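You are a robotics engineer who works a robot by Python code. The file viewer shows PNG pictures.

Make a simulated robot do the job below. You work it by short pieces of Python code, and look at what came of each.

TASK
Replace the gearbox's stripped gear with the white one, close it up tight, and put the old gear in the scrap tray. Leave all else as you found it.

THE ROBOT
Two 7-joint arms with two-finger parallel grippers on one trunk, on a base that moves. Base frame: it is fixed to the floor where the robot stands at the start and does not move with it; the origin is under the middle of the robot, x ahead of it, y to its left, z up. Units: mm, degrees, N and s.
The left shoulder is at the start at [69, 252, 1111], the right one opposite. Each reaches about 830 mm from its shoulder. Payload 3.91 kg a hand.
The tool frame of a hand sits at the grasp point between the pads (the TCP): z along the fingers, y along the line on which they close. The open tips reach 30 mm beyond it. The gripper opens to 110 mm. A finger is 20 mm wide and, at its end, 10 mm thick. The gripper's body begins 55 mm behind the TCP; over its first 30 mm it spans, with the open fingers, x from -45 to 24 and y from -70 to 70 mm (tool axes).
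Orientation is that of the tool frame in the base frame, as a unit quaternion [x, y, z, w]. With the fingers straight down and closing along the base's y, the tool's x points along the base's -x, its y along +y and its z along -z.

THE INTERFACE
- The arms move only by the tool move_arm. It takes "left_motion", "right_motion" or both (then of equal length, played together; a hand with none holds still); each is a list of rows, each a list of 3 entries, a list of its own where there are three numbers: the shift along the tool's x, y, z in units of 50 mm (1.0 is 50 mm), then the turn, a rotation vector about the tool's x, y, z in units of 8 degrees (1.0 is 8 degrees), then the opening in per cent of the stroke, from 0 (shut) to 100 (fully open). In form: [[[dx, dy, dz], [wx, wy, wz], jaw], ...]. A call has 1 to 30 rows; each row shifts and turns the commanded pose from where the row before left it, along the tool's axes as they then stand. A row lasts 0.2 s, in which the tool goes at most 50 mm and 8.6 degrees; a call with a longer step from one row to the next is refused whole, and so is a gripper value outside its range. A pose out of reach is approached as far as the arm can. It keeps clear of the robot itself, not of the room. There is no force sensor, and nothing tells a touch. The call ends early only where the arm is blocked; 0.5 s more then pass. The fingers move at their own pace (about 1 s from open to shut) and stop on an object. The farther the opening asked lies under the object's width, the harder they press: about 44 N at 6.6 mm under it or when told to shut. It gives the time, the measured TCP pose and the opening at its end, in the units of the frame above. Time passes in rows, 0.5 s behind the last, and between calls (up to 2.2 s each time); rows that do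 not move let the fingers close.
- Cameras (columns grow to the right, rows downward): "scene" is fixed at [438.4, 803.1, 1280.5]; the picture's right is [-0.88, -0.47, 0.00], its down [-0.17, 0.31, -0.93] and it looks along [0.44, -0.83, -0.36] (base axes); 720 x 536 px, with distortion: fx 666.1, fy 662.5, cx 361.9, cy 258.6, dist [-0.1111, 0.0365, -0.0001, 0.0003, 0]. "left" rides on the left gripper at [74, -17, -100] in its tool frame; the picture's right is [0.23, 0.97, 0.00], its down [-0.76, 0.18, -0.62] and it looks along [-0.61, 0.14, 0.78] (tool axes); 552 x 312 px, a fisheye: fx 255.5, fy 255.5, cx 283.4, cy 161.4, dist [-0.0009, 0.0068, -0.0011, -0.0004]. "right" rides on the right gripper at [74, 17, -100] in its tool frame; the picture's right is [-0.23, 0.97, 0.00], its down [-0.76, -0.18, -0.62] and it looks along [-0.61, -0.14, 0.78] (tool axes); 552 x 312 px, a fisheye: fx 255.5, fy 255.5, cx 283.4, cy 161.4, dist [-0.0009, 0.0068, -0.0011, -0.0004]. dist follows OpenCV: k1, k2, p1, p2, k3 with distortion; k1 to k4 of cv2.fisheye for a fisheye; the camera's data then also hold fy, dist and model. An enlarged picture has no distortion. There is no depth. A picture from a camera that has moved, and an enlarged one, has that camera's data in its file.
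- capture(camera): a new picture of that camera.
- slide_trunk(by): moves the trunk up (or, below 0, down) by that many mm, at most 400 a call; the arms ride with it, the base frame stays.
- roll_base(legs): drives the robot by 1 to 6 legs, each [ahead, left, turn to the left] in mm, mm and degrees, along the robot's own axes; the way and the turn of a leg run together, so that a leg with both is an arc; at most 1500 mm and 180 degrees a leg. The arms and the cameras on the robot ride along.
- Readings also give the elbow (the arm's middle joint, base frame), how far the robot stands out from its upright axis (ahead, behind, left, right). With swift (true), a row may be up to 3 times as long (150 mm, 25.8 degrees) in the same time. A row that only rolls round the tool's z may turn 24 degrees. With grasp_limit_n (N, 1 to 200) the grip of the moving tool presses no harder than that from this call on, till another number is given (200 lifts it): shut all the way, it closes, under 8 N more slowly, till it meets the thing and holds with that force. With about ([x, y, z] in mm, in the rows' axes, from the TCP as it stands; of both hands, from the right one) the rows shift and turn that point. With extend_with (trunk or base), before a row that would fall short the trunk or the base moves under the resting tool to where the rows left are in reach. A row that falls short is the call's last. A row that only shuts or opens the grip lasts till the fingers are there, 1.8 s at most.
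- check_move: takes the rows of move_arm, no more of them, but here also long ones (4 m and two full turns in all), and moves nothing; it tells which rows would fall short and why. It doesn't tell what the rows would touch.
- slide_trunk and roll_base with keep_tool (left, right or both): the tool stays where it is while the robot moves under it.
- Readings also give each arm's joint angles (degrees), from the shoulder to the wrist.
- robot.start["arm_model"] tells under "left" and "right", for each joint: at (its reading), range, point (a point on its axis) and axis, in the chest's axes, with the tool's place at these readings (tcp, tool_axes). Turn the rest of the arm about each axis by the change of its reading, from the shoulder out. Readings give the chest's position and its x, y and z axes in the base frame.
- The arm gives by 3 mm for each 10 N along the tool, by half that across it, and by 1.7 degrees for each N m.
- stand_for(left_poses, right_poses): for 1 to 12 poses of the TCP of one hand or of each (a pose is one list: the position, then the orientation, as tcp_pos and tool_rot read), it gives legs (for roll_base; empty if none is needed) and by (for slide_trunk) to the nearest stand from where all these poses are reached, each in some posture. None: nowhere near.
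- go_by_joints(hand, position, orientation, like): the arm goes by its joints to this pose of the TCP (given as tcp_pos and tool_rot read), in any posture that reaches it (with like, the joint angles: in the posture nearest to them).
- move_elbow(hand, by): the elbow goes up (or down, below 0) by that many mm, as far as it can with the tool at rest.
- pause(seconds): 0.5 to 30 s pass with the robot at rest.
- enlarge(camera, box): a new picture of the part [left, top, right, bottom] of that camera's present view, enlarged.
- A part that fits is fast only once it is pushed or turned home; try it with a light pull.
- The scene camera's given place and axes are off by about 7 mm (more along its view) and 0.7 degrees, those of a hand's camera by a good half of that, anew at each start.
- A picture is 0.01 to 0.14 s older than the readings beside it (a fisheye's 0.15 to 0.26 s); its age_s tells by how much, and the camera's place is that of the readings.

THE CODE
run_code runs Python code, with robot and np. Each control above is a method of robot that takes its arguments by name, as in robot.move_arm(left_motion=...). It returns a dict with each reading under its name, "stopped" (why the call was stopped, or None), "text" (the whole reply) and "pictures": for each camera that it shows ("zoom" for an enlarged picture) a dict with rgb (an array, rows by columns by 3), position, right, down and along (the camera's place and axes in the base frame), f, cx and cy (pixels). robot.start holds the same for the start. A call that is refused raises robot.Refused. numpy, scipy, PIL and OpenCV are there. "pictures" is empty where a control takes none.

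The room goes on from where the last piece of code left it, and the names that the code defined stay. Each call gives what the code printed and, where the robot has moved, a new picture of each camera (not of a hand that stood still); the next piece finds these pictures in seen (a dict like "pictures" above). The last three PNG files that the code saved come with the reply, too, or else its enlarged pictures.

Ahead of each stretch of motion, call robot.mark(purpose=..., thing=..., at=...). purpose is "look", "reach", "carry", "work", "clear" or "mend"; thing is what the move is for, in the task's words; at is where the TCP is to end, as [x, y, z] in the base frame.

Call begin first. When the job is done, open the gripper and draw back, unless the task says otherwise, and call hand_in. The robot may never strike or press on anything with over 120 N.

Request:
begin()

```text
The code runs in /workdir/runs/start0.
t: 0.0
left_tcp_pos: [395.5, 172.1, 1068.2]
left_tool_rot: [-0.001, 1.0, 0.0, 0.0]
left_grip_width: 109.9
left_joint angles: [133.7, 43.9, -78.9, 121.1, 110.5, -102.3, 80.5]
left_elbow: [320.4, 460.0, 1179.5]
right_tcp_pos: [397.0, -167.8, 1122.5]
right_tool_rot: [0.001, 1.0, 0.0, -0.001]
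right_grip_width: 110.2
right_joint angles: [128.9, 38.1, -63.7, 115.0, -67.3, 115.2, -96.1]
right_elbow: [340.4, -436.1, 1172.4]
trunk travel left (down, up): [-375.0, 139.0]
robot x, y, heading: [-0.9, -1.2, 0.2]
stands out: [447.0, 300.0, 530.0, 510.0]
chest position: [51.6, 0.5, 1119.9]
chest axes: [[0.8749, 0.0, -0.4843], [0.0, 1.0, 0.0], [0.4843, 0.0, 0.8749]]
at 0 s; pictures: scene, right, left
```

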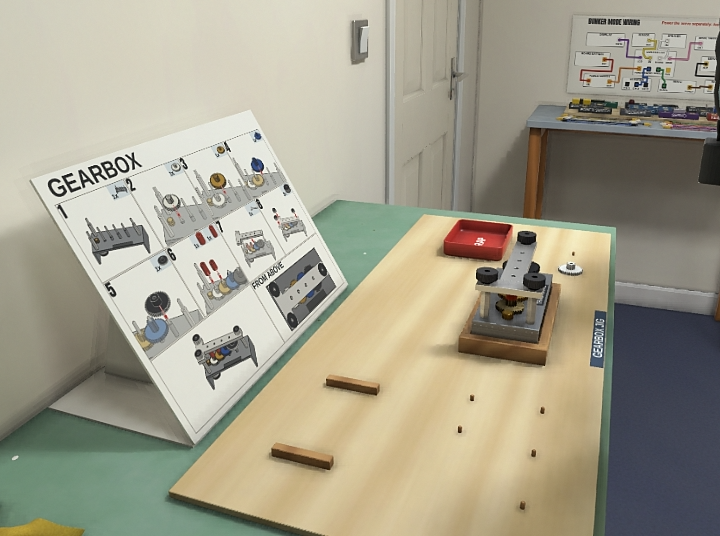

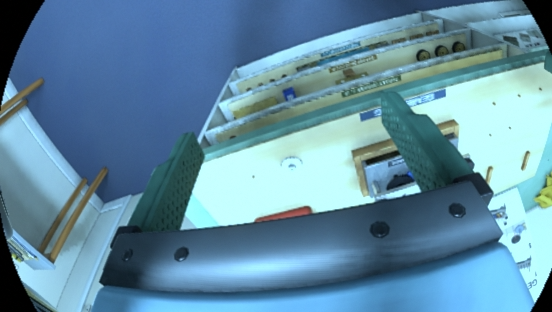

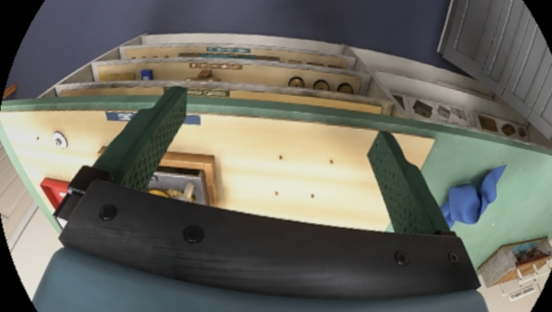

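```python
import os
from PIL import Image
def save(p,name):
    Image.fromarray(np.asarray(p['rgb']).astype(np.uint8)).save(name)
r=robot.enlarge(camera='scene',box=[30,100,350,450])
print(r['text'])
save(r['pictures']['zoom'],'z1.png')
r=robot.enlarge(camera='scene',box=[430,205,610,375])
save(r['pictures']['zoom'],'z2.png')
print(r['pictures']['zoom'].keys())
print({k:v for k,v in r['pictures']['zoom'].items() if k!='rgb'})
print(robot.start.keys())
for k,p in robot.start['pictures'].items(): print(k,{a:b for a,b in p.items() if a!='rgb'})
print(robot.start['arm_model'])
```

```text
1.48 times; it has an f, cx and cy of its own
dict_keys(['position', 'right', 'down', 'along', 'f', 'cx', 'cy', 'age_s', 'rgb'])
{'position': array([ 438.4,  803.1, 1280.5]), 'right': array([-0.8844, -0.4668,  0.    ]), 'down': array([-0.1659,  0.3143, -0.9347]), 'along': array([ 0.4363, -0.8266, -0.3554]), 'f': 2067.8, 'cx': -138.2, 'cy': 169.9, 'age_s': 0.048}
dict_keys(['stopped', 'text', 't', 'left_tcp_pos', 'left_tool_rot', 'left_grip_width', 'left_joint angles', 'left_elbow', 'right_tcp_pos', 'right_tool_rot', 'right_grip_width', 'right_joint angles', 'right_elbow', 'trunk travel left (down, up)', 'robot x, y, heading', 'stands out', 'chest position', 'chest axes', 'pictures', 'arm_model'])
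scene {'position': array([ 438.4,  803.1, 1280.5]), 'right': array([-0.8844, -0.4668,  0.    ]), 'down': array([-0.1659,  0.3143, -0.9347]), 'along': array([ 0.4363, -0.8266, -0.3554]), 'f': 666.1, 'cx': 361.9, 'cy': 258.6, 'fy': 662.5, 'dist': array([-1.111e-01,  3.650e-02, -1.000e-04,  3.000e-04,  0.000e+00]), 'model': 'radial', 'age_s': 0.048}
right {'position': array([ 325. , -149.7, 1222.8]), 'right': array([2.286e-01, 9.735e-01, 2.000e-04]), 'down': array([ 0.7626, -0.1792,  0.6215]), 'along': array([ 0.605 , -0.142 , -0.7835]), 'f': 255.5, 'cx': 283.4, 'cy': 161.4, 'fy': 255.5, 'dist': array([-0.0009,  0.0068, -0.0011, -0.0004]), 'model': 'fisheye', 'age_s': 0.207}
left {'position': array([ 322.8,  155.5, 1168.9]), 'right': array([-2.286e-01,  9.735e-01, -2.000e-04]), 'down': array([0.7621, 0.1791, 0.6222]), 'along': array([ 0.6057,  0.1421, -0.7828]), 'f': 255.5, 'cx': 283.4, 'cy': 161.4, 'fy': 255.5, 'dist': array([-0.0009,  0.0068, -0.0011, -0.0004]), 'model': 'fisheye', 'age_s': 0.179}
{'left': {'at': [133.7, 43.95, -78.9, 121.06, 110.52, -102.28, 80.48], 'range': [[-66.0, 170.0], [-23.0, 147.0], [-147.0, 147.0], [2.0, 144.0], [-164.0, 164.0], [-115.0, 115.0], [-172.0, 172.0]], 'point': [[20.0, 182.0, 0.0], [20.0, 252.0, 0.0], [72.0, 321.3, 49.7], [204.0, 461.8, 183.8], [226.8, 374.0, 232.2], [235.0, 172.8, 287.7], [261.7, 172.7, 239.5]], 'axis': [[0.0, -1.0, 0.0], [-0.6909, 0.0, 0.723], [-0.5205, -0.694, -0.4974], [0.7745, -0.1386, -0.6172], [-0.0393, 0.9633, -0.2657], [-0.8627, -0.1669, -0.4773], [-0.4842, 0.0007, 0.8749]], 'slides': [False, False, False, False, False, False, False], 'tcp': [327.0, 172.6, 121.4], 'tool_axes': [[-0.8749, -0.0015, -0.4842], [-0.0009, 1.0, -0.0014], [0.4842, -0.0007, -0.8749]]}, 'right': {'at': [128.88, 38.09, -63.66, 114.98, -67.33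, 115.16, -96.06], 'range': [[-66.0, 170.0], [-23.0, 147.0], [-147.0, 147.0], [2.0, 144.0], [-164.0, 164.0], [-115.0, 115.0], [-172.0, 172.0]], 'point': [[20.0, -182.0, 0.0], [20.0, -252.0, 0.0], [81.2, -313.6, 49.3], [228.5, -436.1, 185.2], [235.1, -355.5, 248.6], [209.8, -167.5, 336.1], [236.4, -167.5, 288.0]], 'axis': [[0.0, -1.0, 0.0], [0.6277, 0.0, -0.7784], [0.6127, -0.6168, 0.4941], [-0.7756, -0.3492, 0.5258], [-0.1211, 0.8999, 0.419], [-0.8706, 0.1065, -0.4804], [0.4832, 0.0002, -0.8755]], 'slides': [False, False, False, False, False, False, False], 'tcp': [301.6, -167.5, 169.8], 'tool_axes': [[-0.8755, 0.001, -0.4832], [0.0008, 1.0, 0.0007], [0.4832, 0.0002, -0.8755]]}}
at 0 s; pictures: z1.png, z2.png
```

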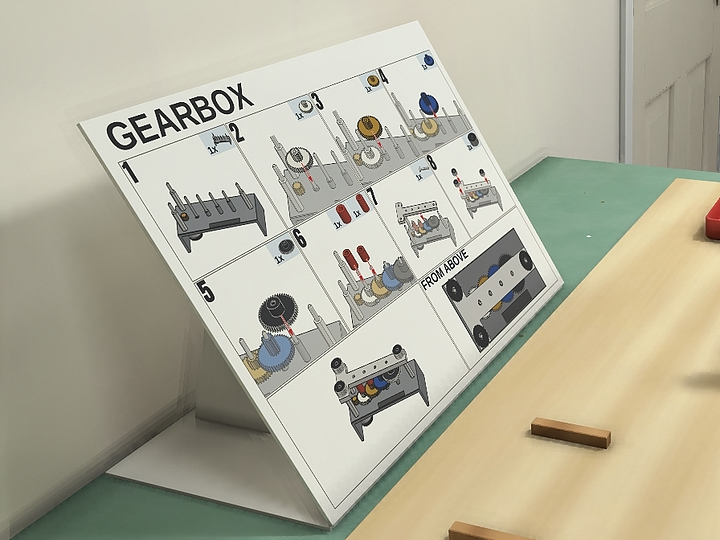

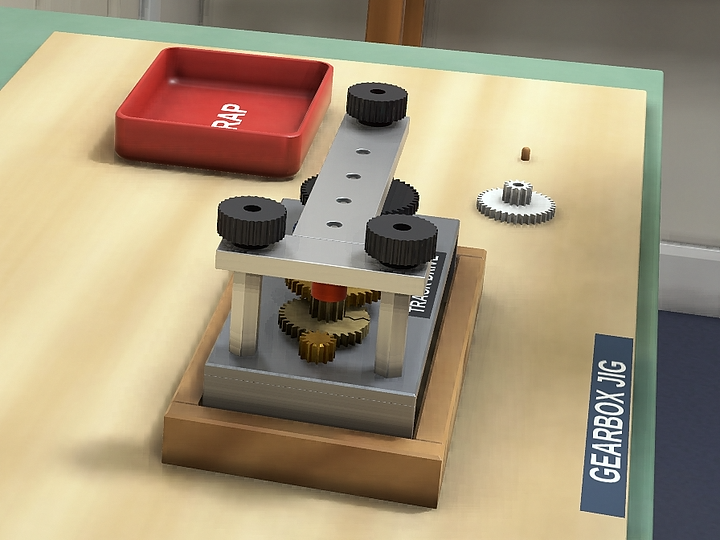

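```python
def enl(cam,box,name):
    r=robot.enlarge(camera=cam,box=box)
    save(r['pictures']['zoom'],name)
    return r['pictures']['zoom']
a=enl('scene',[55,165,195,290],'z1.png')
b=enl('scene',[160,120,300,250],'z2.png')
c=enl('scene',[100,240,260,360],'z3.png')
```

```text
at 0 s; pictures: z1.png, z2.png, z3.png
```

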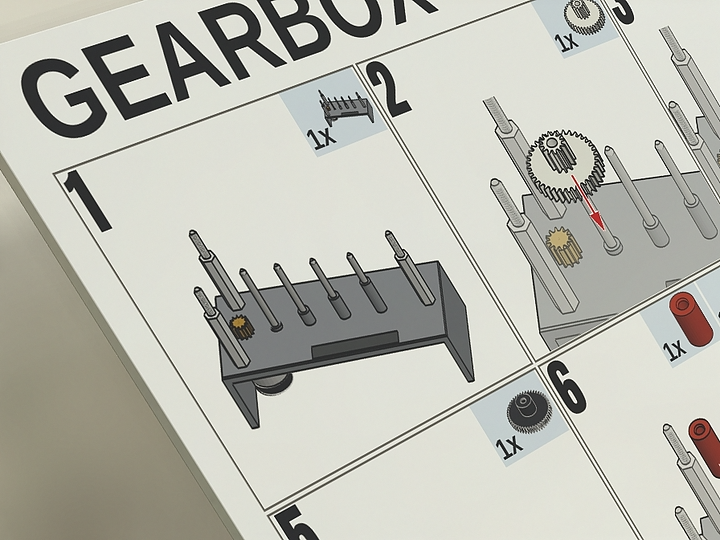

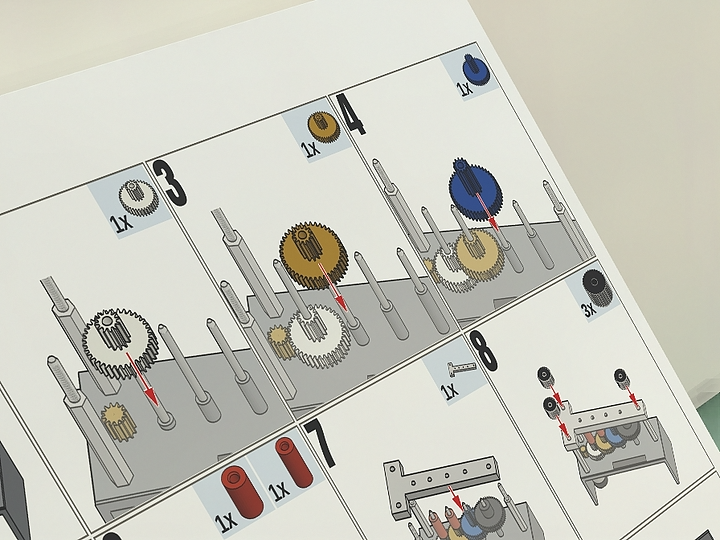

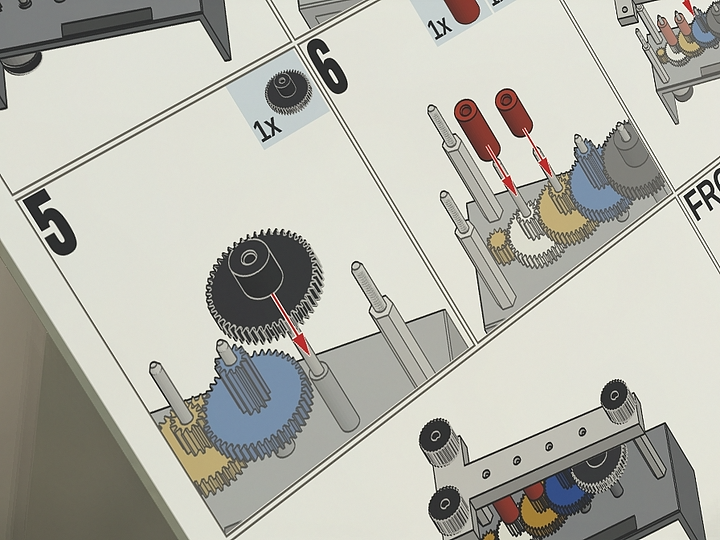

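```python
a=enl('scene',[220,175,340,275],'z1.png')
b=enl('scene',[170,300,290,400],'z2.png')
c=enl('scene',[460,250,570,345],'z3.png')
```

```text
at 0 s; pictures: z1.png, z2.png, z3.png
```

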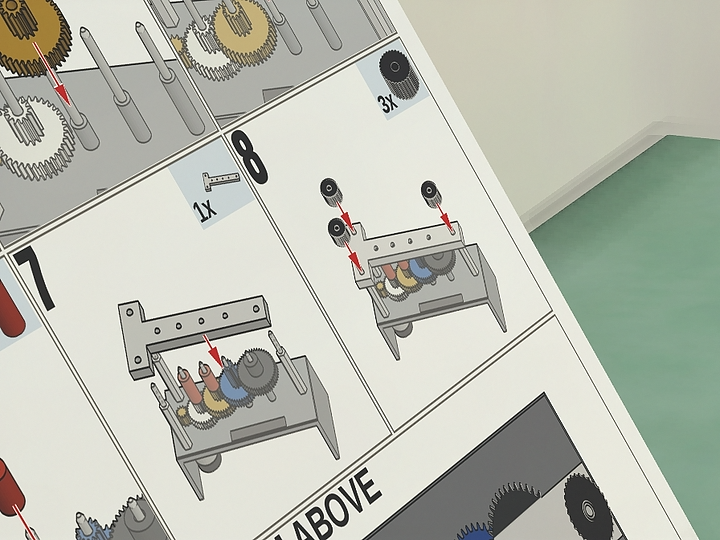

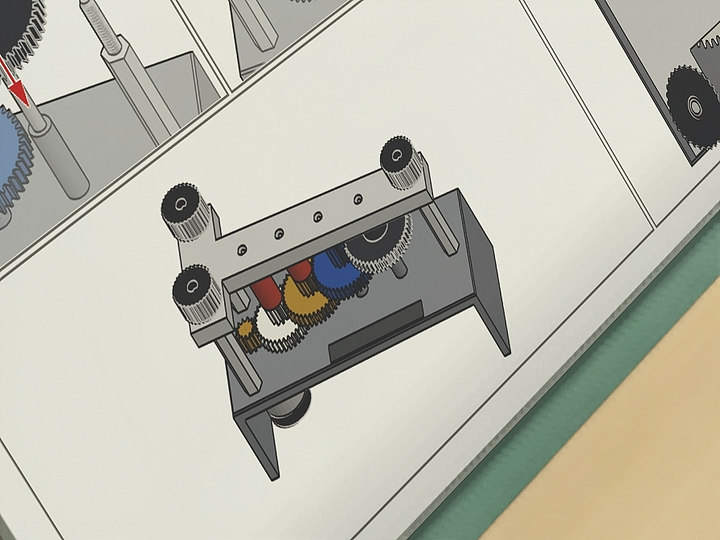

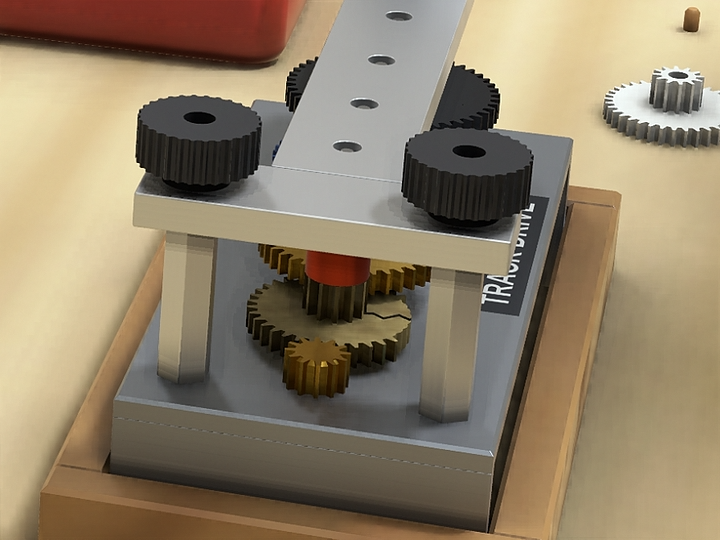

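```python
L1=enl('left',[120,90,400,260],'z1.png')
R1=enl('right',[230,80,490,240],'z2.png')
S1=enl('scene',[250,340,610,535],'z3.png')
for p in (L1,R1,S1): print({k:v for k,v in p.items() if k!='rgb'}, p['rgb'].shape)
```

```text
{'position': array([ 322.8,  155.5, 1168.9]), 'right': array([-2.286e-01,  9.735e-01, -2.000e-04]), 'down': array([0.7621, 0.1791, 0.6222]), 'along': array([ 0.6057,  0.1421, -0.7828]), 'f': 421.2, 'cx': 333.0, 'cy': 245.9, 'age_s': 0.179} (552, 552, 3)
{'position': array([ 325. , -149.7, 1222.8]), 'right': array([2.286e-01, 9.735e-01, 2.000e-04]), 'down': array([ 0.7626, -0.1792,  0.6215]), 'along': array([ 0.605 , -0.142 , -0.7835]), 'f': 419.6, 'cx': 91.9, 'cy': 279.3, 'age_s': 0.207} (552, 552, 3)
{'position': array([ 438.4,  803.1, 1280.5]), 'right': array([-0.8844, -0.4668,  0.    ]), 'down': array([-0.1659,  0.3143, -0.9347]), 'along': array([ 0.4363, -0.8266, -0.3554]), 'f': 1292.9, 'cx': 222.0, 'cy': -34.2, 'age_s': 0.048} (540, 720, 3)
at 0 s; pictures: z1.png, z2.png, z3.png
```

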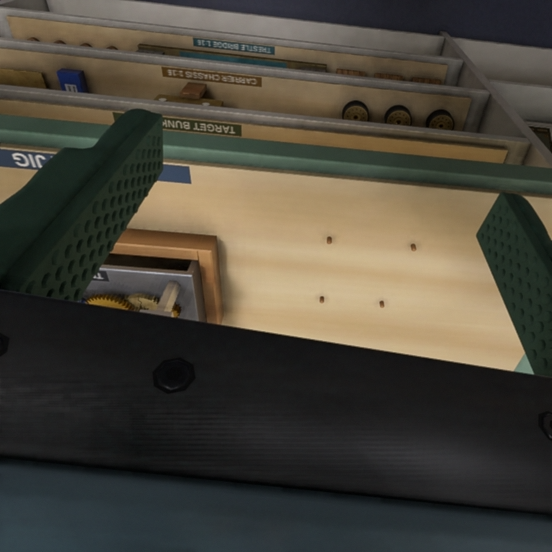

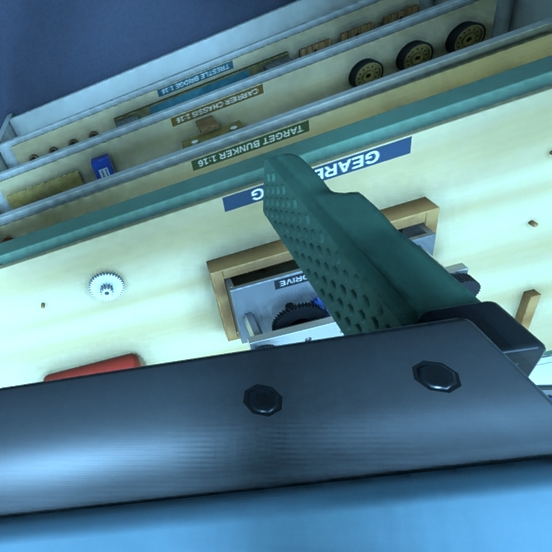

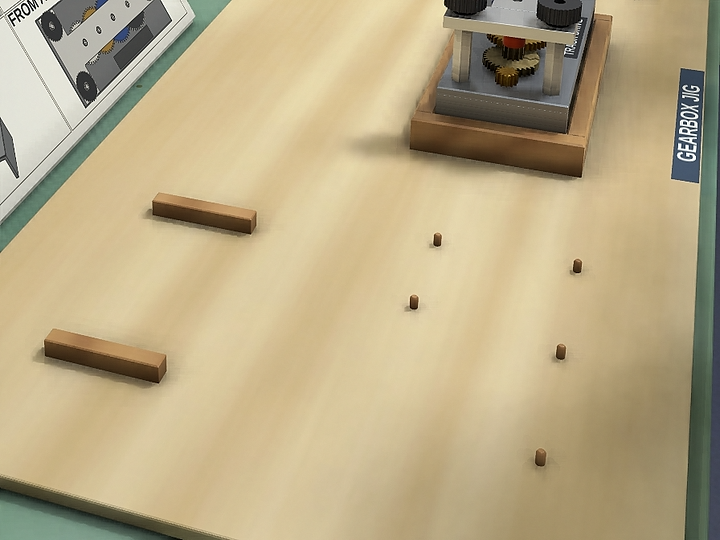

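```python
import cv2
from scipy.spatial.transform import Rotation as Rot
np.set_printoptions(precision=2,suppress=True,linewidth=160)
def camR(p):
    R=np.stack([np.array(p['right'],float),np.array(p['down'],float),np.array(p['along'],float)],1)
    U,_,Vt=np.linalg.svd(R); return U@Vt
def ray(p,u,v):
    m=p.get('model')
    if m is None:
        d=np.array([(u-p['cx'])/p['f'],(v-p['cy'])/p['f'],1.])
    else:
        K=np.array([[p['f'],0,p['cx']],[0,p['fy'],p['cy']],[0,0,1.]])
        pt=np.array([[[u,v]]],float)
        if m=='fisheye': q=cv2.fisheye.undistortPoints(pt,K,np.array(p['dist'],float))[0,0]
        else: q=cv2.undistortPoints(pt,K,np.array(p['dist'],float))[0,0]
        d=np.array([q[0],q[1],1.])
    d=camR(p)@d
    return np.array(p['position'],float),d/np.linalg.norm(d)
def proj(p,X):
    X=np.atleast_2d(np.array(X,float))
    c=(X-np.array(p['position'],float))@camR(p)
    m=p.get('model')
    if m is None:
        o=np.stack([c[:,0]/c[:,2]*p['f']+p['cx'],c[:,1]/c[:,2]*p['f']+p['cy']],1)
    else:
        K=np.array([[p['f'],0,p['cx']],[0,p['fy'],p['cy']],[0,0,1.]])
        if m=='fisheye': o=cv2.fisheye.projectPoints(c[:,None,:],np.zeros(3),np.zeros(3),K,np.array(p['dist'],float))[0][:,0]
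        else: o=cv2.projectPoints(c[:,None,:],np.zeros(3),np.zeros(3),K,np.array(p['dist'],float))[0][:,0]
    return o if len(o)>1 else o[0]
def onz(p,u,v,z):
    o,d=ray(p,u,v); return o+d*(z-o[2])/d[2]
def tri(obs):
    A=np.zeros((3,3));b=np.zeros(3);rs=[]
    for p,u,v in obs:
        o,d=ray(p,u,v);M=np.eye(3)-np.outer(d,d);A+=M;b+=M@o;rs.append((o,M))
    X=np.linalg.solve(A,b)
    return X,[round(float(np.linalg.norm(M@(X-o))),2) for o,M in rs]
for s,l in [((577,266),(329,240)),((561,352),(413,246)),((437,240),(321,299)),((413,302),(381,303))]:
    print(tri([(S1,*s),(L1,*l)]))
S0=robot.start['pictures']['scene'];L0=robot.start['pictures']['left'];R0=robot.start['pictures']['right']
print('white',tri([(S0,570,267),(R1,107,286),(L0,60,141)]))
print('white',tri([(S0,570,267),(R1,107,286)]))
print('peg',tri([(S0,573,254),(R1,43,305)]))
print('jig corner',tri([(S1,584,146),(L1,218,236),(R1,427,197)]))
```

```text
(array([540.89, 201.37, 886.83]), [4.31, 4.31])
(array([531.21, 273.96, 885.25]), [3.82, 3.82])
(array([615.16, 210.28, 884.73]), [4.79, 4.79])
(array([607.7 , 268.76, 883.9 ]), [4.59, 4.59])
white (array([ 593.27, -195.74,  892.55]), [10.38, 1.32, 9.82])
white (array([ 594.24, -196.88,  898.16]), [5.28, 5.28])
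peg (array([ 604.33, -267.97,  895.81]), [3.94, 3.94])
jig corner (array([559.37, 101.16, 894.25]), [13.57, 13.43, 5.99])
at 0 s; pictures: none, as the robot has not moved
```

```python
G1=enl('scene',[450,270,570,370],'z1.png')
G2=enl('scene',[470,220,590,310],'z2.png')
G3=enl('scene',[545,240,605,285],'z3.png')
for p in (G1,G2,G3): print({k:v for k,v in p.items() if k in('f','cx','cy')}, p['rgb'].shape)
```

```text
{'f': 3522.5, 'cx': -431.2, 'cy': -60.6} (540, 720, 3)
{'f': 3905.4, 'cx': -635.5, 'cy': 231.7} (540, 720, 3)
{'f': 7727.8, 'cx': -2141.7, 'cy': 223.5} (540, 720, 3)
at 0 s; pictures: z1.png, z2.png, z3.png
```

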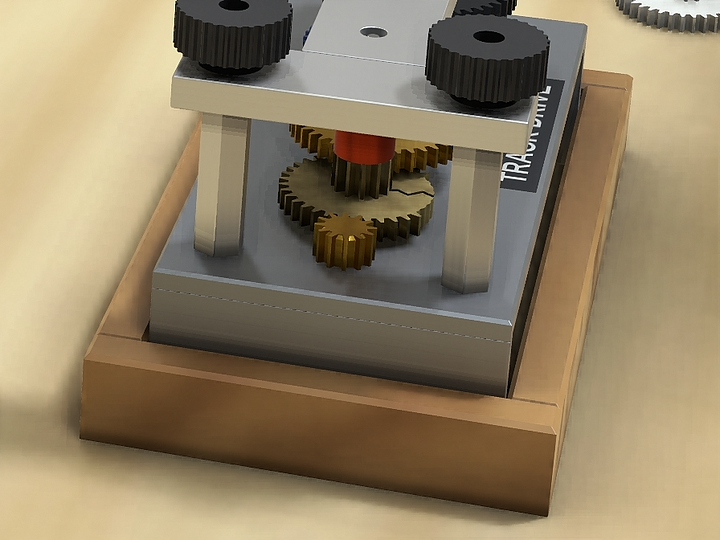

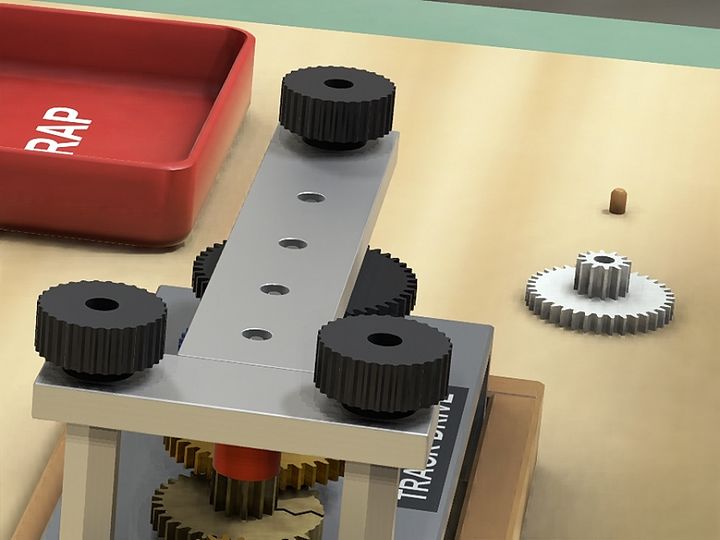

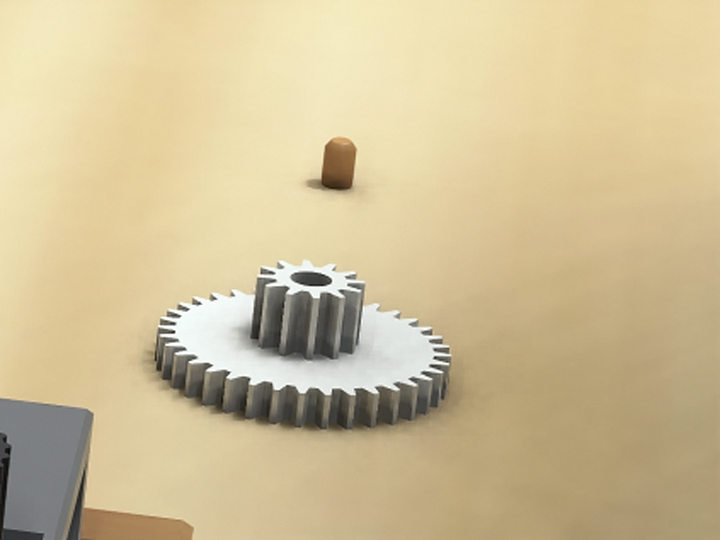

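```python
L2=enl('left',[135,135,235,225],'z1.png')
R2=enl('right',[340,110,480,220],'z2.png')
R3=enl('right',[235,140,325,230],'z3.png')
for p in (L2,R2,R3): print({k:v for k,v in p.items() if k in('f','cx','cy')}, p['rgb'].shape)
```

```text
{'f': 1150.0, 'cx': 772.9, 'cy': 177.5} (552, 552, 3)
{'f': 722.3, 'cx': -162.7, 'cy': 262.3} (552, 552, 3)
{'f': 1511.6, 'cx': 297.2, 'cy': 129.4} (552, 552, 3)
at 0 s; pictures: z1.png, z2.png, z3.png
```

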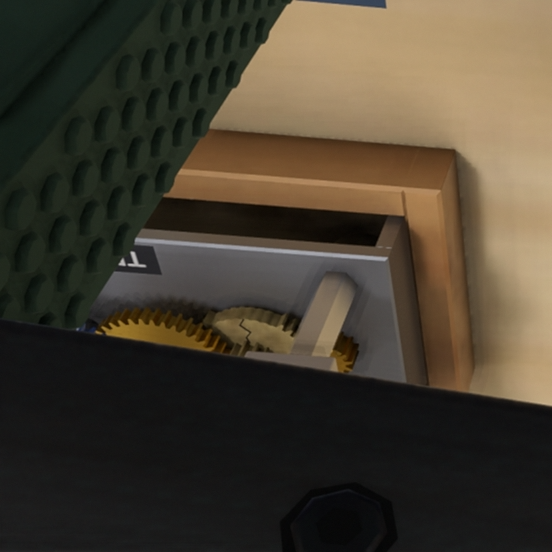

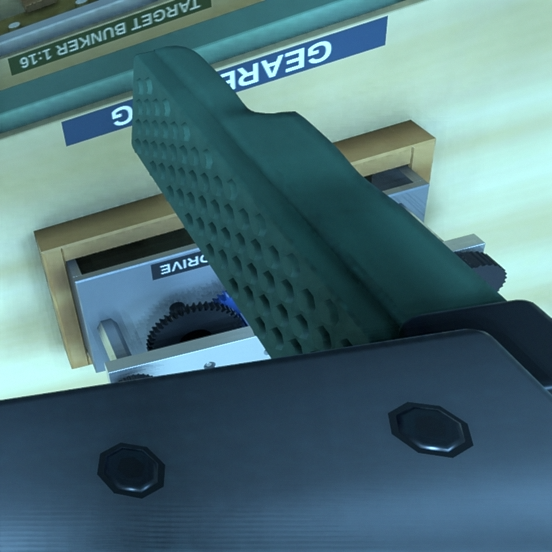

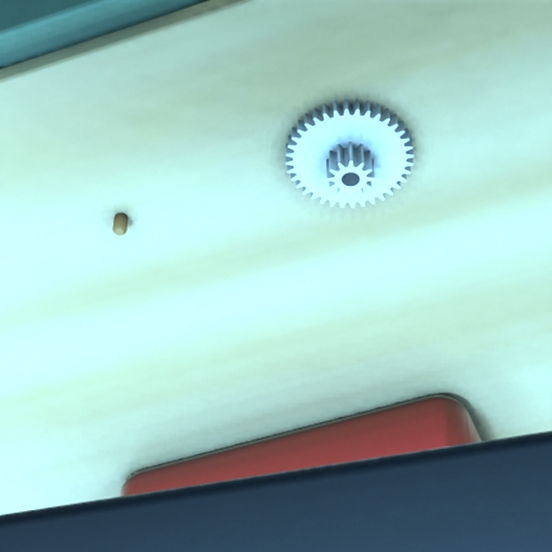

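```python
L3=enl('left',[260,140,350,230],'z1.png')
S2=enl('scene',[440,380,600,520],'z2.png')
S3=enl('scene',[530,295,630,375],'z3.png')
```

```text
at 0 s; pictures: z1.png, z2.png, z3.png
```

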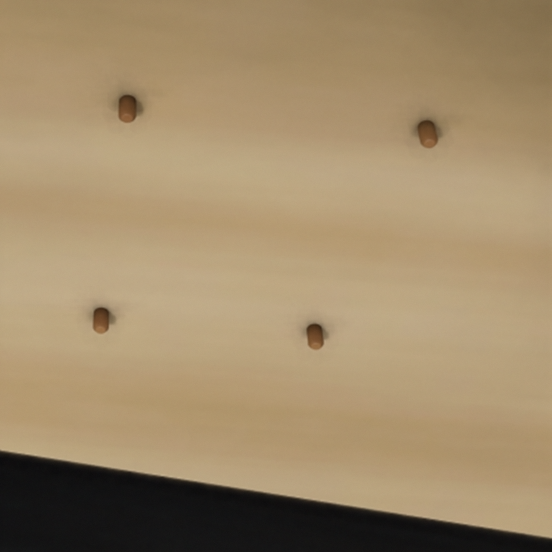

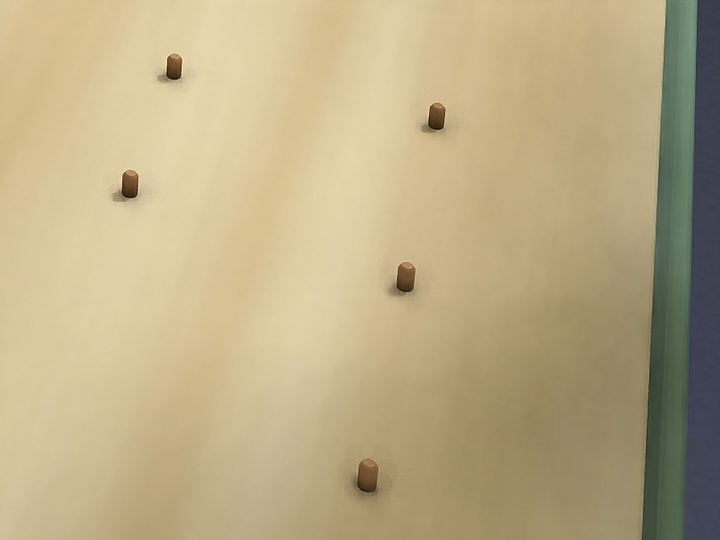

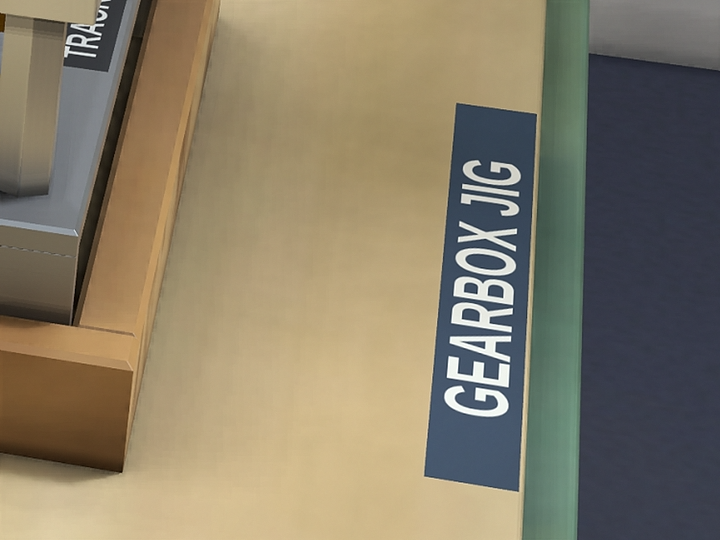

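```python
from scipy.optimize import least_squares
def corr(p,d):
    R=camR(p); q=dict(p)
    q['position']=np.array(p['position'],float)+R@d[:3]
    R2_=R@Rot.from_rotvec(np.radians(d[3:6])).as_matrix()
    q['right'],q['down'],q['along']=R2_[:,0],R2_[:,1],R2_[:,2]
    return q
OBS=[] # name, cam, pic, u, v, sigma px
def ob(name,cam,p,u,v,s=1.5):
    q={k:w for k,w in p.items() if k!='rgb'}
    OBS.append((name,cam,q,u,v,s))
# pegs (mid-height)
for n,s,l in [('pA',(437,116),(127.5,108.5)),('pB',(406,277),(428,134)),('pD',(174,66.5),(101,320)),('pE',(130,184),(315,336))]:
    ob(n,'scene',S2,*s); ob(n,'left',L3,*l)
ob('pF','scene',G3,339,163,2); ob('pF','right',R3,121,223.5)
ob('wh','scene',G3,311,279,2); ob('wh','right',R3,350.5,179)
ob('b_jig1','scene',G1,549,516);ob('b_jig1','left',L2,455,149,2);ob('b_jig1','right',R2,410,120)
ob('jig1t','scene',G1,556,432,3);ob('jig1t','left',L2,441,190,3);ob('jig1t','right',R2,436,138,2)
ob('gb1','scene',G1,512,324,2);ob('gb1','left',L2,389,260,2);ob('gb1','right',R2,429,182,2)
ob('gb2','scene',G1,587,24,2);ob('gb2','right',R2,76,280,2)
ob('b_lab1','scene',S3,424.5,476);ob('b_lab1','left',L2,386,8,2);ob('b_lab1','right',R2,386,43)
ob('b_lab2','scene',S3,519,491);ob('b_lab2','right',R2,388,16)
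ob('b_lab3','scene',S3,456.5,102.5);ob('b_lab3','right',R2,66,146)
ob('b_lab4','scene',S3,537,114);ob('b_lab4','right',R2,62,121)
CAL={c:np.zeros(6) for c in('scene','left','right')}
PRI={'scene':np.array([4,4,7,.5,.5,.5]),'left':np.array([2.3,2.3,4,.3,.3,.3]),'right':np.array([2.3,2.3,4,.3,.3,.3])}
PT={}
def BA(extra=None,verbose=True):
    names=sorted({o[0] for o in OBS})
    names=[n for n in names if sum(o[0]==n for o in OBS)>1]
    cams=['scene','left','right']
    x0=np.concatenate([CAL[c] for c in cams]+[PT[n] if n in PT else tri([(o[2],o[3],o[4]) for o in OBS if o[0]==n])[0] for n in names])
    use=[o for o in OBS if o[0] in names]
    def un(x):
        return {c:x[6*i:6*i+6] for i,c in enumerate(cams)},{n:x[18+3*i:21+3*i] for i,n in enumerate(names)}
    def f(x):
        C,P=un(x); r=[]
        for n,c,p,u,v,s in use: r+=list((proj(corr(p,C[c]),P[n])-[u,v])/s)
        for c in cams: r+=list(C[c]/PRI[c])
        for grp in ([n for n in names if n.startswith('b_')],[n for n in names if len(n)==2 and n[0]=='p'],[n for n in names if n.startswith('gb')]):
            if len(grp)>1:
                z=np.array([P[n][2] for n in grp]); r+=list((z-z.mean())/0.3)
        if extra: r+=list(extra(C,P))
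        return np.array(r)
    s=least_squares(f,x0,loss='soft_l1',f_scale=2)
    C,P=un(s.x); CAL.update(C); PT.update(P)
    cov=np.linalg.inv(s.jac.T@s.jac); sd=np.sqrt(np.diag(cov))
    if verbose:
        for i,c in enumerate(cams): print(c,C[c],sd[6*i:6*i+6])
        for i,n in enumerate(names): print(n,P[n],sd[18+3*i:21+3*i],[ (o[1][0],round(float(np.linalg.norm(proj(corr(o[2],C[o[1]]),P[n])-[o[3],o[4]])),1)) for o in use if o[0]==n])
BA()
```

```text
scene [ 0.34  1.96  2.63 -0.68 -0.25  0.45] [3.48 3.24 5.31 0.18 0.23 0.28]
left [ 0.1   1.71  2.09 -0.24  0.06 -0.22] [1.96 2.06 2.94 0.26 0.26 0.23]
right [-0.74 -0.97 -3.39  0.21  0.07  0.19] [2.18 2.04 3.36 0.27 0.26 0.18]
b_jig1 [566.79 108.21 875.1 ] [2.84 2.21 3.32] [('s', 0.2), ('l', 0.8), ('r', 1.0)]
b_lab1 [519.08  85.78 875.11] [2.68 2.17 3.33] [('s', 0.7), ('l', 1.5), ('r', 1.3)]
b_lab2 [503.6   83.62 875.16] [2.65 2.18 3.32] [('s', 0.3), ('r', 1.0)]
b_lab3 [540.53 -71.69 875.13] [3.   2.39 3.31] [('s', 0.0), ('r', 0.0)]
b_lab4 [524.74 -73.33 875.18] [2.94 2.38 3.31] [('s', 0.3), ('r', 0.3)]
gb1 [580.9   98.06 914.28] [2.85 2.22 3.12] [('s', 0.2), ('l', 1.4), ('r', 2.2)]
gb2 [604.77 -78.48 914.32] [3.23 2.52 3.12] [('s', 0.9), ('r', 1.7)]
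jig1t [567.01 108.43 895.85] [2.84 2.25 3.27] [('s', 1.0), ('l', 1.4), ('r', 0.2)]
pA [546.22 204.94 878.32] [2.65 2.21 3.27] [('s', 0.1), ('l', 0.1)]
pB [536.34 279.14 878.41] [2.6  2.46 3.27] [('s', 0.5), ('l', 0.6)]
pD [620.14 214.69 878.24] [2.99 2.36 3.29] [('s', 0.4), ('l', 0.4)]
pE [612.17 273.93 878.29] [2.92 2.53 3.28] [('s', 0.3), ('l', 0.2)]
pF [ 610.87 -272.6   878.34] [3.74 3.58 3.31] [('s', 0.1), ('r', 0.2)]
wh [ 600.95 -198.85  888.86] [3.48 2.98 3.25] [('s', 0.5), ('r', 0.6)]
at 0 s; pictures: none, as the robot has not moved
```

```python
def C_(p,cam): return corr(p,CAL[cam])
g1=C_(G1,'scene');g2=C_(G2,'scene');g3=C_(G3,'scene');s1=C_(S1,'scene');s2=C_(S2,'scene');s0=C_(S0,'scene')
zb=914.3
a=onz(g1,153,268,zb);b=onz(g1,512,324,zb);c=onz(g1,587,24,zb)
print(a,b,c,np.linalg.norm(a-b))
U=(c-b)/np.linalg.norm(c-b);V=np.array([-U[1],U[0],0]);O=(a+b)/2;O[2]=875.1
print(U,V,O)
def J(X): X=np.array(X)-O; return np.array([X@U,X@V,X[2]])
def onv(p,u,v,vv):
    o,d=ray(p,u,v); t=(vv-(o-O)@V)/(d@V); return o+t*d
for n,uv in [('postL',(219,247)),('postR',(466,283))]: print(n,J(onz(g1,*uv,zb)))
for n,uv in [('nut3',(339,84)),('h1',(256,334)),('h2',(274,289)),('h3',(292,243)),('h4',(311,197))]: print(n,J(onv(g2,*uv,0)),onv(g2,*uv,0))
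for z in (960,965,970,975,980,985):
    print(z,J(onz(g2,100,304,z)),J(onz(g2,384,339,z)),J(onz(g2,339,84,z)))
for z in (955,960,965,970):
    print(z,[J(onz(g2,*uv,z))[:2] for uv in [(256,334),(274,289),(292,243),(311,197),(34,384),(431,432),(399,132),(179,354)]])
for n,uv in [('barA1',(153,199)),('barA2',(251,218)),('barB1',(45,338)),('barB2',(160,363))]: print(n,J(onz(s1,*uv,887)),onz(s1,*uv,887))
for n,uv in [('barA1',(152,214)),('barA2',(250,234)),('barA3',(256,226)),('barB1',(44,355)),('barB2',(159,383)),('barB3',(166,372))]: print(n,J(onz(s1,*uv,875.1)),onz(s1,*uv,875.1))
print('pC',onz(s2,368,475,878.3))
for n in ['pA','pB','pD','pE','pF','wh']: print(n,J(PT[n]))
for uv in [(443,253),(505,262),(512,236),(459,222)]: print('tray',onz(s0,*uv,875.1),onz(s0,*uv,900))
for uv in [(169,495),(424,215),(611,233),(594,535)]: print('board',onz(s0,*uv,875.1),J(onz(s0,*uv,875.1)))
print(onz(s0,193,446,865),onz(s0,347,287,865))
```

```text
[659.81 107.81 914.3 ] [580.84  98.14 914.3 ] [605.01 -79.06 914.3 ] 79.56152695567503
[ 0.14 -0.99  0.  ] [0.99 0.14 0.  ] [620.33 102.98 875.1 ]
postL [16.02 27.62 39.2 ]
postR [ 16.15 -27.9   39.2 ]
nut3 [170.22  -0.    98.23] [643.33 -65.68 973.33]
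h1 [42.75  0.   85.96] [626.11  60.62 961.06]
h2 [69.25  0.   85.7 ] [629.69  34.36 960.8 ]
h3 [97.14 -0.   85.72] [633.46   6.73 960.82]
h4 [128.89  -0.    84.96] [637.75 -24.74 960.06]
960 [51.   33.63 84.9 ] [ 51.16 -24.95  84.9 ] [209.05   3.74  84.9 ]
965 [38.92 31.75 89.9 ] [ 39.08 -25.9   89.9 ] [194.48   2.34  89.9 ]
970 [26.84 29.88 94.9 ] [ 27.   -26.85  94.9 ] [179.92   0.93  94.9 ]
975 [14.77 28.01 99.9 ] [ 14.92 -27.8   99.9 ] [165.35  -0.47  99.9 ]
980 [  2.69  26.14 104.9 ] [  2.84 -28.75 104.9 ] [150.79  -1.87 104.9 ]
985 [ -9.39  24.26 109.9 ] [ -9.24 -29.7  109.9 ] [136.22  -3.27 109.9 ]
955 [array([57.29,  1.63]), array([83.63,  1.56]), array([112.09,   1.57]), array([142.35,   1.36]), array([16.3 , 40.58]), array([ 18.38, -38.22]), array([193.04, -12.75]), array([41.4 , 15.17])]
960 [array([45.3 ,  0.29]), array([71.23,  0.22]), array([99.25,  0.22]), array([129.04,   0.01]), array([ 4.95, 38.63]), array([  7.  , -38.95]), array([178.95, -13.87]), array([29.66, 13.61])]
965 [array([33.31, -1.06]), array([58.83, -1.13]), array([86.41, -1.13]), array([115.73,  -1.33]), array([-6.41, 36.68]), array([ -4.39, -39.68]), array([164.86, -15.  ]), array([17.92, 12.05])]
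970 [array([21.32, -2.41]), array([46.44, -2.48]), array([73.58, -2.47]), array([102.43,  -2.67]), array([-17.76,  34.72]), array([-15.77, -40.41]), array([150.77, -16.12]), array([ 6.18, 10.5 ])]
barA1 [-137.11  172.37   11.9 ] [772.59 262.13 887.  ]
barA2 [-137.32  113.65   11.9 ] [714.38 254.4  887.  ]
barB1 [-268.74  172.51   11.9 ] [754.93 392.57 887.  ]
barB2 [-267.32  113.64   11.9 ] [696.8 383.2 887. ]
barA1 [-134.47  174.48    0.  ] [775.03 259.79 875.1 ]
barA2 [-135.24  114.96    0.  ] [715.96 252.51 875.1 ]
barA3 [-126.52  114.4     0.  ] [716.58 243.79 875.1 ]
barB1 [-266.86  174.81    0.  ] [757.47 391.01 875.1 ]
barB2 [-267.04  114.61    0.  ] [697.8  383.05 875.1 ]
barB3 [-258.72  114.51    0.  ] [698.82 374.8  875.1 ]
pC [526.31 352.54 878.3 ]
pA [-111.04  -59.65    3.22]
pB [-185.9   -59.41    3.31]
pD [-110.71   14.91    3.14]
pE [-170.49   15.02    3.19]
pF [370.85 -60.13   3.24]
wh [296.43 -59.99  13.76]
tray [ 810.45 -184.43  875.1 ] [ 787.48 -123.47  900.  ]
tray [ 705.   -191.33  875.1 ] [ 688.54 -129.94  900.  ]
tray [ 730.38 -320.8   875.1 ] [ 712.36 -251.4   900.  ]
tray [ 844.06 -353.86  875.1 ] [ 819.01 -282.41  900.  ]
board [805.33 479.62 875.1 ] [-348.18  234.21    0.  ]
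board [ 921.31 -364.61  875.1 ] [503.97 235.03   0.  ]
board [ 570.75 -420.08  875.1 ] [ 511.55 -119.81    0.  ]
board [464.95 358.26 875.1 ] [-273.94 -119.46    0.  ]
[843.32 405.4  865.  ] [897.24  -7.79 865.  ]
at 0 s; pictures: none, as the robot has not moved
```

```python
def Rdown(yaw):
    # yaw: direction of tool x in the base frame (deg); fingers down
    c,s=np.cos(np.radians(yaw)),np.sin(np.radians(yaw))
    x=np.array([c,s,0]);z=np.array([0,0,-1.]);y=np.cross(z,x)
    return np.stack([x,y,z],1)
def Q(yaw): return [float(v) for v in Rot.from_matrix(Rdown(yaw)).as_quat()]
def P_(p,yaw): return [float(v) for v in p]+Q(yaw)
lp=[P_((643,-62,992),97.7),P_((643,-62,1040),97.7),P_((650,91,992),97.7),P_((595,83,992),97.7),P_((735,320,920),97.7),P_((526,352,910),97.7),P_((546,205,910),97.7),P_((643,-62,992),-20),P_((643,-62,992),200)]
rp=[P_((626,60,955),97.7),P_((626,60,1020),97.7),P_((770,-260,930),97.7),P_((601,-199,912),97.7)]
r=robot.stand_for(left_poses=lp,right_poses=rp);print(r['text'])
rp=[P_((626,60,955),-82.3),P_((626,60,1020),-82.3),P_((770,-260,930),-82.3),P_((601,-199,912),-82.3)]
r=robot.stand_for(left_poses=lp,right_poses=rp);print(r['text'])
AM=robot.start['arm_model']
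def FKc(h,q):
    m=AM[h];T=np.eye(4)
    for i in range(7):
        a=np.array(m['axis'][i]);a=a/np.linalg.norm(a);p=np.array(m['point'][i]);R=Rot.from_rotvec(a*np.radians(q[i]-m['at'][i])).as_matrix()
        M=np.eye(4);M[:3,:3]=R;M[:3,3]=p-R@p;T=T@M
        if i==2: el=(T@np.r_[m['point'][3],1])[:3]
    E=np.eye(4);E[:3,:3]=np.array(m['tool_axes']).T;E[:3,3]=m['tcp']
    return T@E,el
def IK(h,pos,R,cp,cR,q0,w=0.02):
    lo,hi=np.array(AM[h]['range']).T
    def f(q):
        T,_=FKc(h,q);p=cp+cR@T[:3,3];Rr=cR@T[:3,:3]
        return np.r_[p-pos,np.degrees(Rot.from_matrix(Rr@R.T).as_rotvec())*3,w*(q-q0)]
    s=least_squares(f,np.clip(q0,lo+1,hi-1),bounds=(lo,hi))
    return s.x,np.linalg.norm(s.fun[:6]),cp+cR@FKc(h,s.x)[1]
cR=np.array(robot.start['chest axes']).T;cp=np.array(robot.start['chest position'])
for dx in (80,120):
  print('dx',dx)
  for p in lp[:7]:
    print('L',p[:3],*IK('left',np.array(p[:3]),Rot.from_quat(p[3:]).as_matrix(),cp+[dx,0,0],cR,np.array(AM['left']['at'])-[0,0,0,0,0,0,90]))
  for p in rp:
    print('R',p[:3],*IK('right',np.array(p[:3]),Rdown(97.7),cp+[dx,0,0],cR,np.array(AM['right']['at'])+[0,0,0,0,0,0,90]))
  for p in rp:
    print('R2',p[:3],*IK('right',np.array(p[:3]),Rdown(-82.3),cp+[dx,0,0],cR,np.array(AM['right']['at'])+[0,0,0,0,0,0,-60]))
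```

```text
legs: [[225.0, 0.0, 0.0]]
by: 100.0
legs: [[225.0, 0.0, 0.0]]
by: 100.0
dx 80
L [643.0, -62.0, 992.0] [127.26  -4.62 -90.04  57.61  97.37 -93.81 -19.83] 0.023480163428627028 [ 474.97  195.84 1157.69]
L [643.0, -62.0, 1040.0] [131.62  -5.89 -88.08  54.    99.89 -97.82 -21.52] 0.027221830508113304 [ 468.89  188.57 1183.02]
L [650.0, 91.0, 992.0] [126.35  20.2  -88.8   79.36  96.13 -94.94 -22.8 ] 0.010262333094948324 [ 469.02  339.31 1152.29]
L [595.0, 83.0, 992.0] [126.4   23.95 -87.71  93.56  97.13 -94.85 -12.26] 0.005311909836916424 [ 462.58  360.26 1152.3 ]
L [735.0, 320.0, 920.0] [120.09  34.19 -92.44  57.69  91.75 -88.95 -58.83] 0.024062927016877757 [ 441.18  414.73 1114.65]
L [526.0, 352.0, 910.0] [118.56  69.66 -91.36 116.17  89.11 -88.5  -35.78] 0.006926756875720337 [ 292.85  554.14 1108.49]
L [546.0, 205.0, 910.0] [118.26  47.05 -90.95 113.92  88.97 -88.86 -15.42] 0.003728005027892555 [ 397.76  475.68 1106.66]
R [626.0, 60.0, 955.0] [119.43  -1.86 -84.04  65.59 -92.03  95.6  -30.32] 0.016803867608391195 [ 480.72 -210.81 1115.98]
R [626.0, 60.0, 1020.0] [125.37  -3.05 -80.85  62.57 -88.32 100.73 -31.41] 0.019270385388184475 [ 477.26 -204.17 1151.81]
R [770.0, -260.0, 930.0] [118.22  20.25 -85.08  40.7  -93.99  92.5  -77.37] 0.04788127145499439 [ 471.7  -338.61 1108.56]
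R [601.0, -199.0, 912.0] [110.55  40.77 -80.11 100.7  -95.46  95.45 -38.58] 0.006656737420152157 [ 418.32 -446.39 1075.56]
R2 [626.0, 60.0, 955.0] [ 137.04    3.16 -108.1    91.02  -90.01   68.98 -172.  ] 81.54422914180019 [ 469.4  -241.29 1204.9 ]
R2 [626.0, 60.0, 1020.0] [ 134.39    5.02  -94.07   88.75  -90.01   83.07 -172.  ] 88.6240679873482 [ 471.79 -250.73 1197.02]
R2 [770.0, -260.0, 930.0] [ 149.03   26.68 -147.     96.29 -116.75   34.08 -172.  ] 136.04010235055298 [ 425.49 -386.27 1241.03]
R2 [601.0, -199.0, 912.0] [ 158.69   23.83 -147.    121.09 -102.86   41.63 -172.  ] 80.99756171459022 [ 404.44 -371.   1289.62]
dx 120
L [643.0, -62.0, 992.0] [127.45  -0.55 -89.25  70.74  97.8  -93.4  -10.72] 0.01432012851210701 [ 517.9   219.33 1159.65]
L [643.0, -62.0, 1040.0] [131.84  -1.45 -87.03  67.74 100.99 -97.22 -12.08] 0.016305766635481476 [ 512.35  214.15 1185.66]
L [650.0, 91.0, 992.0] [126.33  24.   -87.94  90.48  96.79 -94.97 -15.4 ] 0.006200699073307944 [ 502.56  360.51 1151.81]
L [595.0, 83.0, 992.0] [126.52  26.53 -86.96 103.04  98.06 -94.69  -5.28] 0.0033108219379059454 [ 497.32  374.35 1152.69]
L [735.0, 320.0, 920.0] [119.99  42.01 -91.81  73.14  91.06 -89.13 -51.19] 0.013884355124107137 [ 456.41  452.96 1114.05]
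L [526.0, 352.0, 910.0] [118.64  75.03 -91.58 124.59  88.85 -88.48 -32.72] 0.007974600242485823 [ 303.97  566.28 1108.73]
L [546.0, 205.0, 910.0] [117.92  50.19 -90.69 122.71  88.63 -89.1   -9.77] 0.0047705799986297575 [ 425.13  488.98 1105.52]
R [626.0, 60.0, 955.0] [118.52   1.24 -83.22  77.25 -91.93  96.5  -21.82] 0.010616675798950708 [ 522.49 -228.83 1111.14]
R [626.0, 60.0, 1020.0] [124.45   0.2  -79.59  74.58 -87.4  101.48 -22.56] 0.012115568466737663 [ 519.96 -223.07 1147.42]
R [770.0, -260.0, 930.0] [116.46  30.08 -82.94  61.42 -94.68  94.05 -66.66] 0.021222706715396493 [ 491.9  -392.51 1100.64]
R [601.0, -199.0, 912.0] [109.22  44.44 -79.19 110.34 -95.16  96.09 -32.73] 0.006428320580672182 [ 444.63 -463.42 1071.99]
R2 [626.0, 60.0, 955.0] [ 133.01    4.45 -101.29   94.63  -90.01   76.82 -172.  ] 66.4179774764147 [ 514.64 -247.95 1185.53]
R2 [626.0, 60.0, 1020.0] [ 129.58    5.02  -86.52   91.93  -90.01   91.61 -172.  ] 72.02591035826454 [ 517.21 -250.75 1173.53]
R2 [770.0, -260.0, 930.0] [ 152.     28.32 -147.    103.38 -114.39   38.3  -172.  ] 126.78333048621197 [ 454.98 -394.95 1253.02]
R2 [601.0, -199.0, 912.0] [ 160.91   24.81 -147.    126.93 -101.05   42.85 -172.  ] 70.2990208055648 [ 435.76 -376.27 1297.99]
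at 0 s; pictures: scene
```

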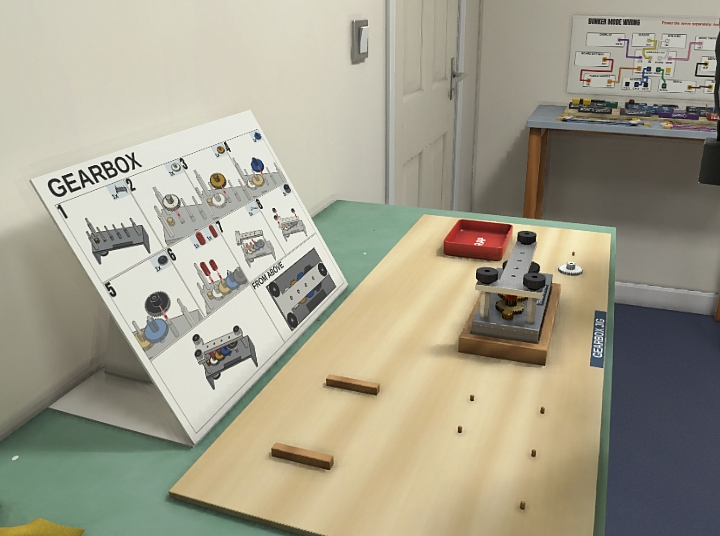

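```python
robot.mark(purpose='reach',thing='gearbox',at=[517,-168,1122])
r=robot.roll_base(legs=[[120,0,0]])
print(r['text'])
LAST=r
```

```text
t: 1.1
left_tcp_pos: [523.7, 173.2, 1068.0]
left_tool_rot: [-0.001, 1.0, 0.0, -0.002]
left_grip_width: 109.9
left_joint angles: [133.7, 43.9, -78.9, 121.0, 110.6, -102.3, 80.4]
left_elbow: [444.9, 464.8, 1182.9]
right_tcp_pos: [524.4, -167.5, 1120.3]
right_tool_rot: [0.001, 1.0, 0.0, -0.003]
right_grip_width: 110.2
right_joint angles: [128.9, 38.1, -63.7, 114.9, -67.3, 115.2, -96.1]
right_elbow: [463.3, -437.7, 1174.0]
trunk travel left (down, up): [-375.0, 139.0]
robot x, y, heading: [123.9, -3.2, -0.2]
stands out: [452.0, 297.0, 530.0, 510.0]
chest position: [178.1, 0.0, 1120.0]
chest axes: [[0.8729, 0.0, -0.4878], [0.0, 1.0, 0.0], [0.4878, 0.0, 0.8729]]
at 1 s; pictures: scene, right, left
```

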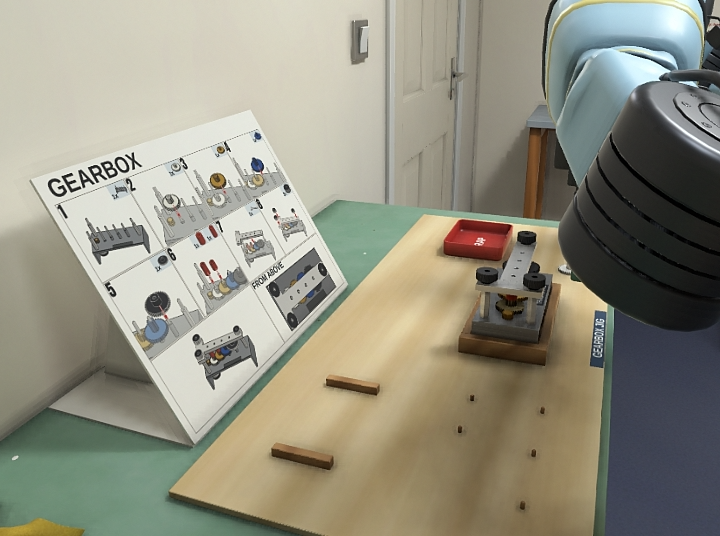

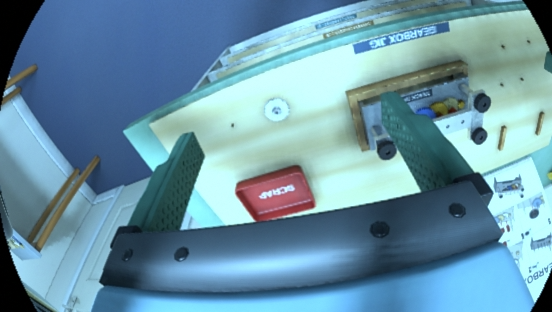

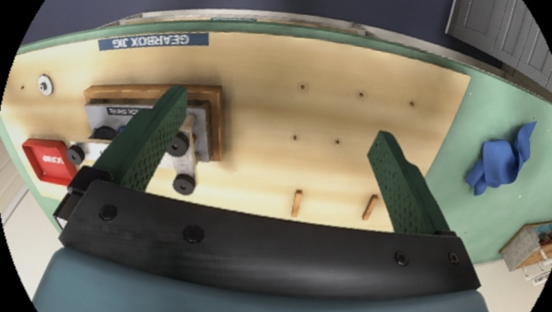

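```python
R4=enl('right',[335,60,425,170],'z1.png')
R5=enl('right',[420,50,510,150],'z2.png')
L4=enl('left',[140,80,240,200],'z3.png')
for p in (R4,R5,L4): print({k:v for k,v in p.items() if k!='rgb'})
print({k:v for k,v in seen['right'].items() if k!='rgb'})
print({k:v for k,v in seen['left'].items() if k!='rgb'})
def still():
    # readings without motion
    return robot.capture(camera='scene')
r=still();print(r['text'])
```

```text
{'position': array([ 452.3, -149.5, 1223.4]), 'right': array([ 0.23,  0.97, -0.  ]), 'down': array([ 0.77, -0.18,  0.62]), 'along': array([ 0.6 , -0.14, -0.79]), 'f': 1083.8, 'cx': -192.3, 'cy': 511.3, 'age_s': 0.201}
{'position': array([ 452.3, -149.5, 1223.4]), 'right': array([ 0.23,  0.97, -0.  ]), 'down': array([ 0.77, -0.18,  0.62]), 'along': array([ 0.6 , -0.14, -0.79]), 'f': 728.5, 'cx': -431.7, 'cy': 535.6, 'age_s': 0.201}
{'position': array([ 450.4,  154.9, 1166.3]), 'right': array([-0.23,  0.97,  0.  ]), 'down': array([0.76, 0.18, 0.62]), 'along': array([ 0.6 ,  0.14, -0.79]), 'f': 1019.1, 'cx': 696.7, 'cy': 378.2, 'age_s': 0.205}
{'position': array([ 452.3, -149.5, 1223.4]), 'right': array([ 0.23,  0.97, -0.  ]), 'down': array([ 0.77, -0.18,  0.62]), 'along': array([ 0.6 , -0.14, -0.79]), 'f': 255.5, 'cx': 283.4, 'cy': 161.4, 'fy': 255.5, 'dist': array([-0.  ,  0.01, -0.  , -0.  ]), 'model': 'fisheye', 'age_s': 0.201}
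{'position': array([ 450.4,  154.9, 1166.3]), 'right': array([-0.23,  0.97,  0.  ]), 'down': array([0.76, 0.18, 0.62]), 'along': array([ 0.6 ,  0.14, -0.79]), 'f': 255.5, 'cx': 283.4, 'cy': 161.4, 'fy': 255.5, 'dist': array([-0.  ,  0.01, -0.  , -0.  ]), 'model': 'fisheye', 'age_s': 0.205}
taken
at 1 s; pictures: z1.png, z2.png, z3.png
```

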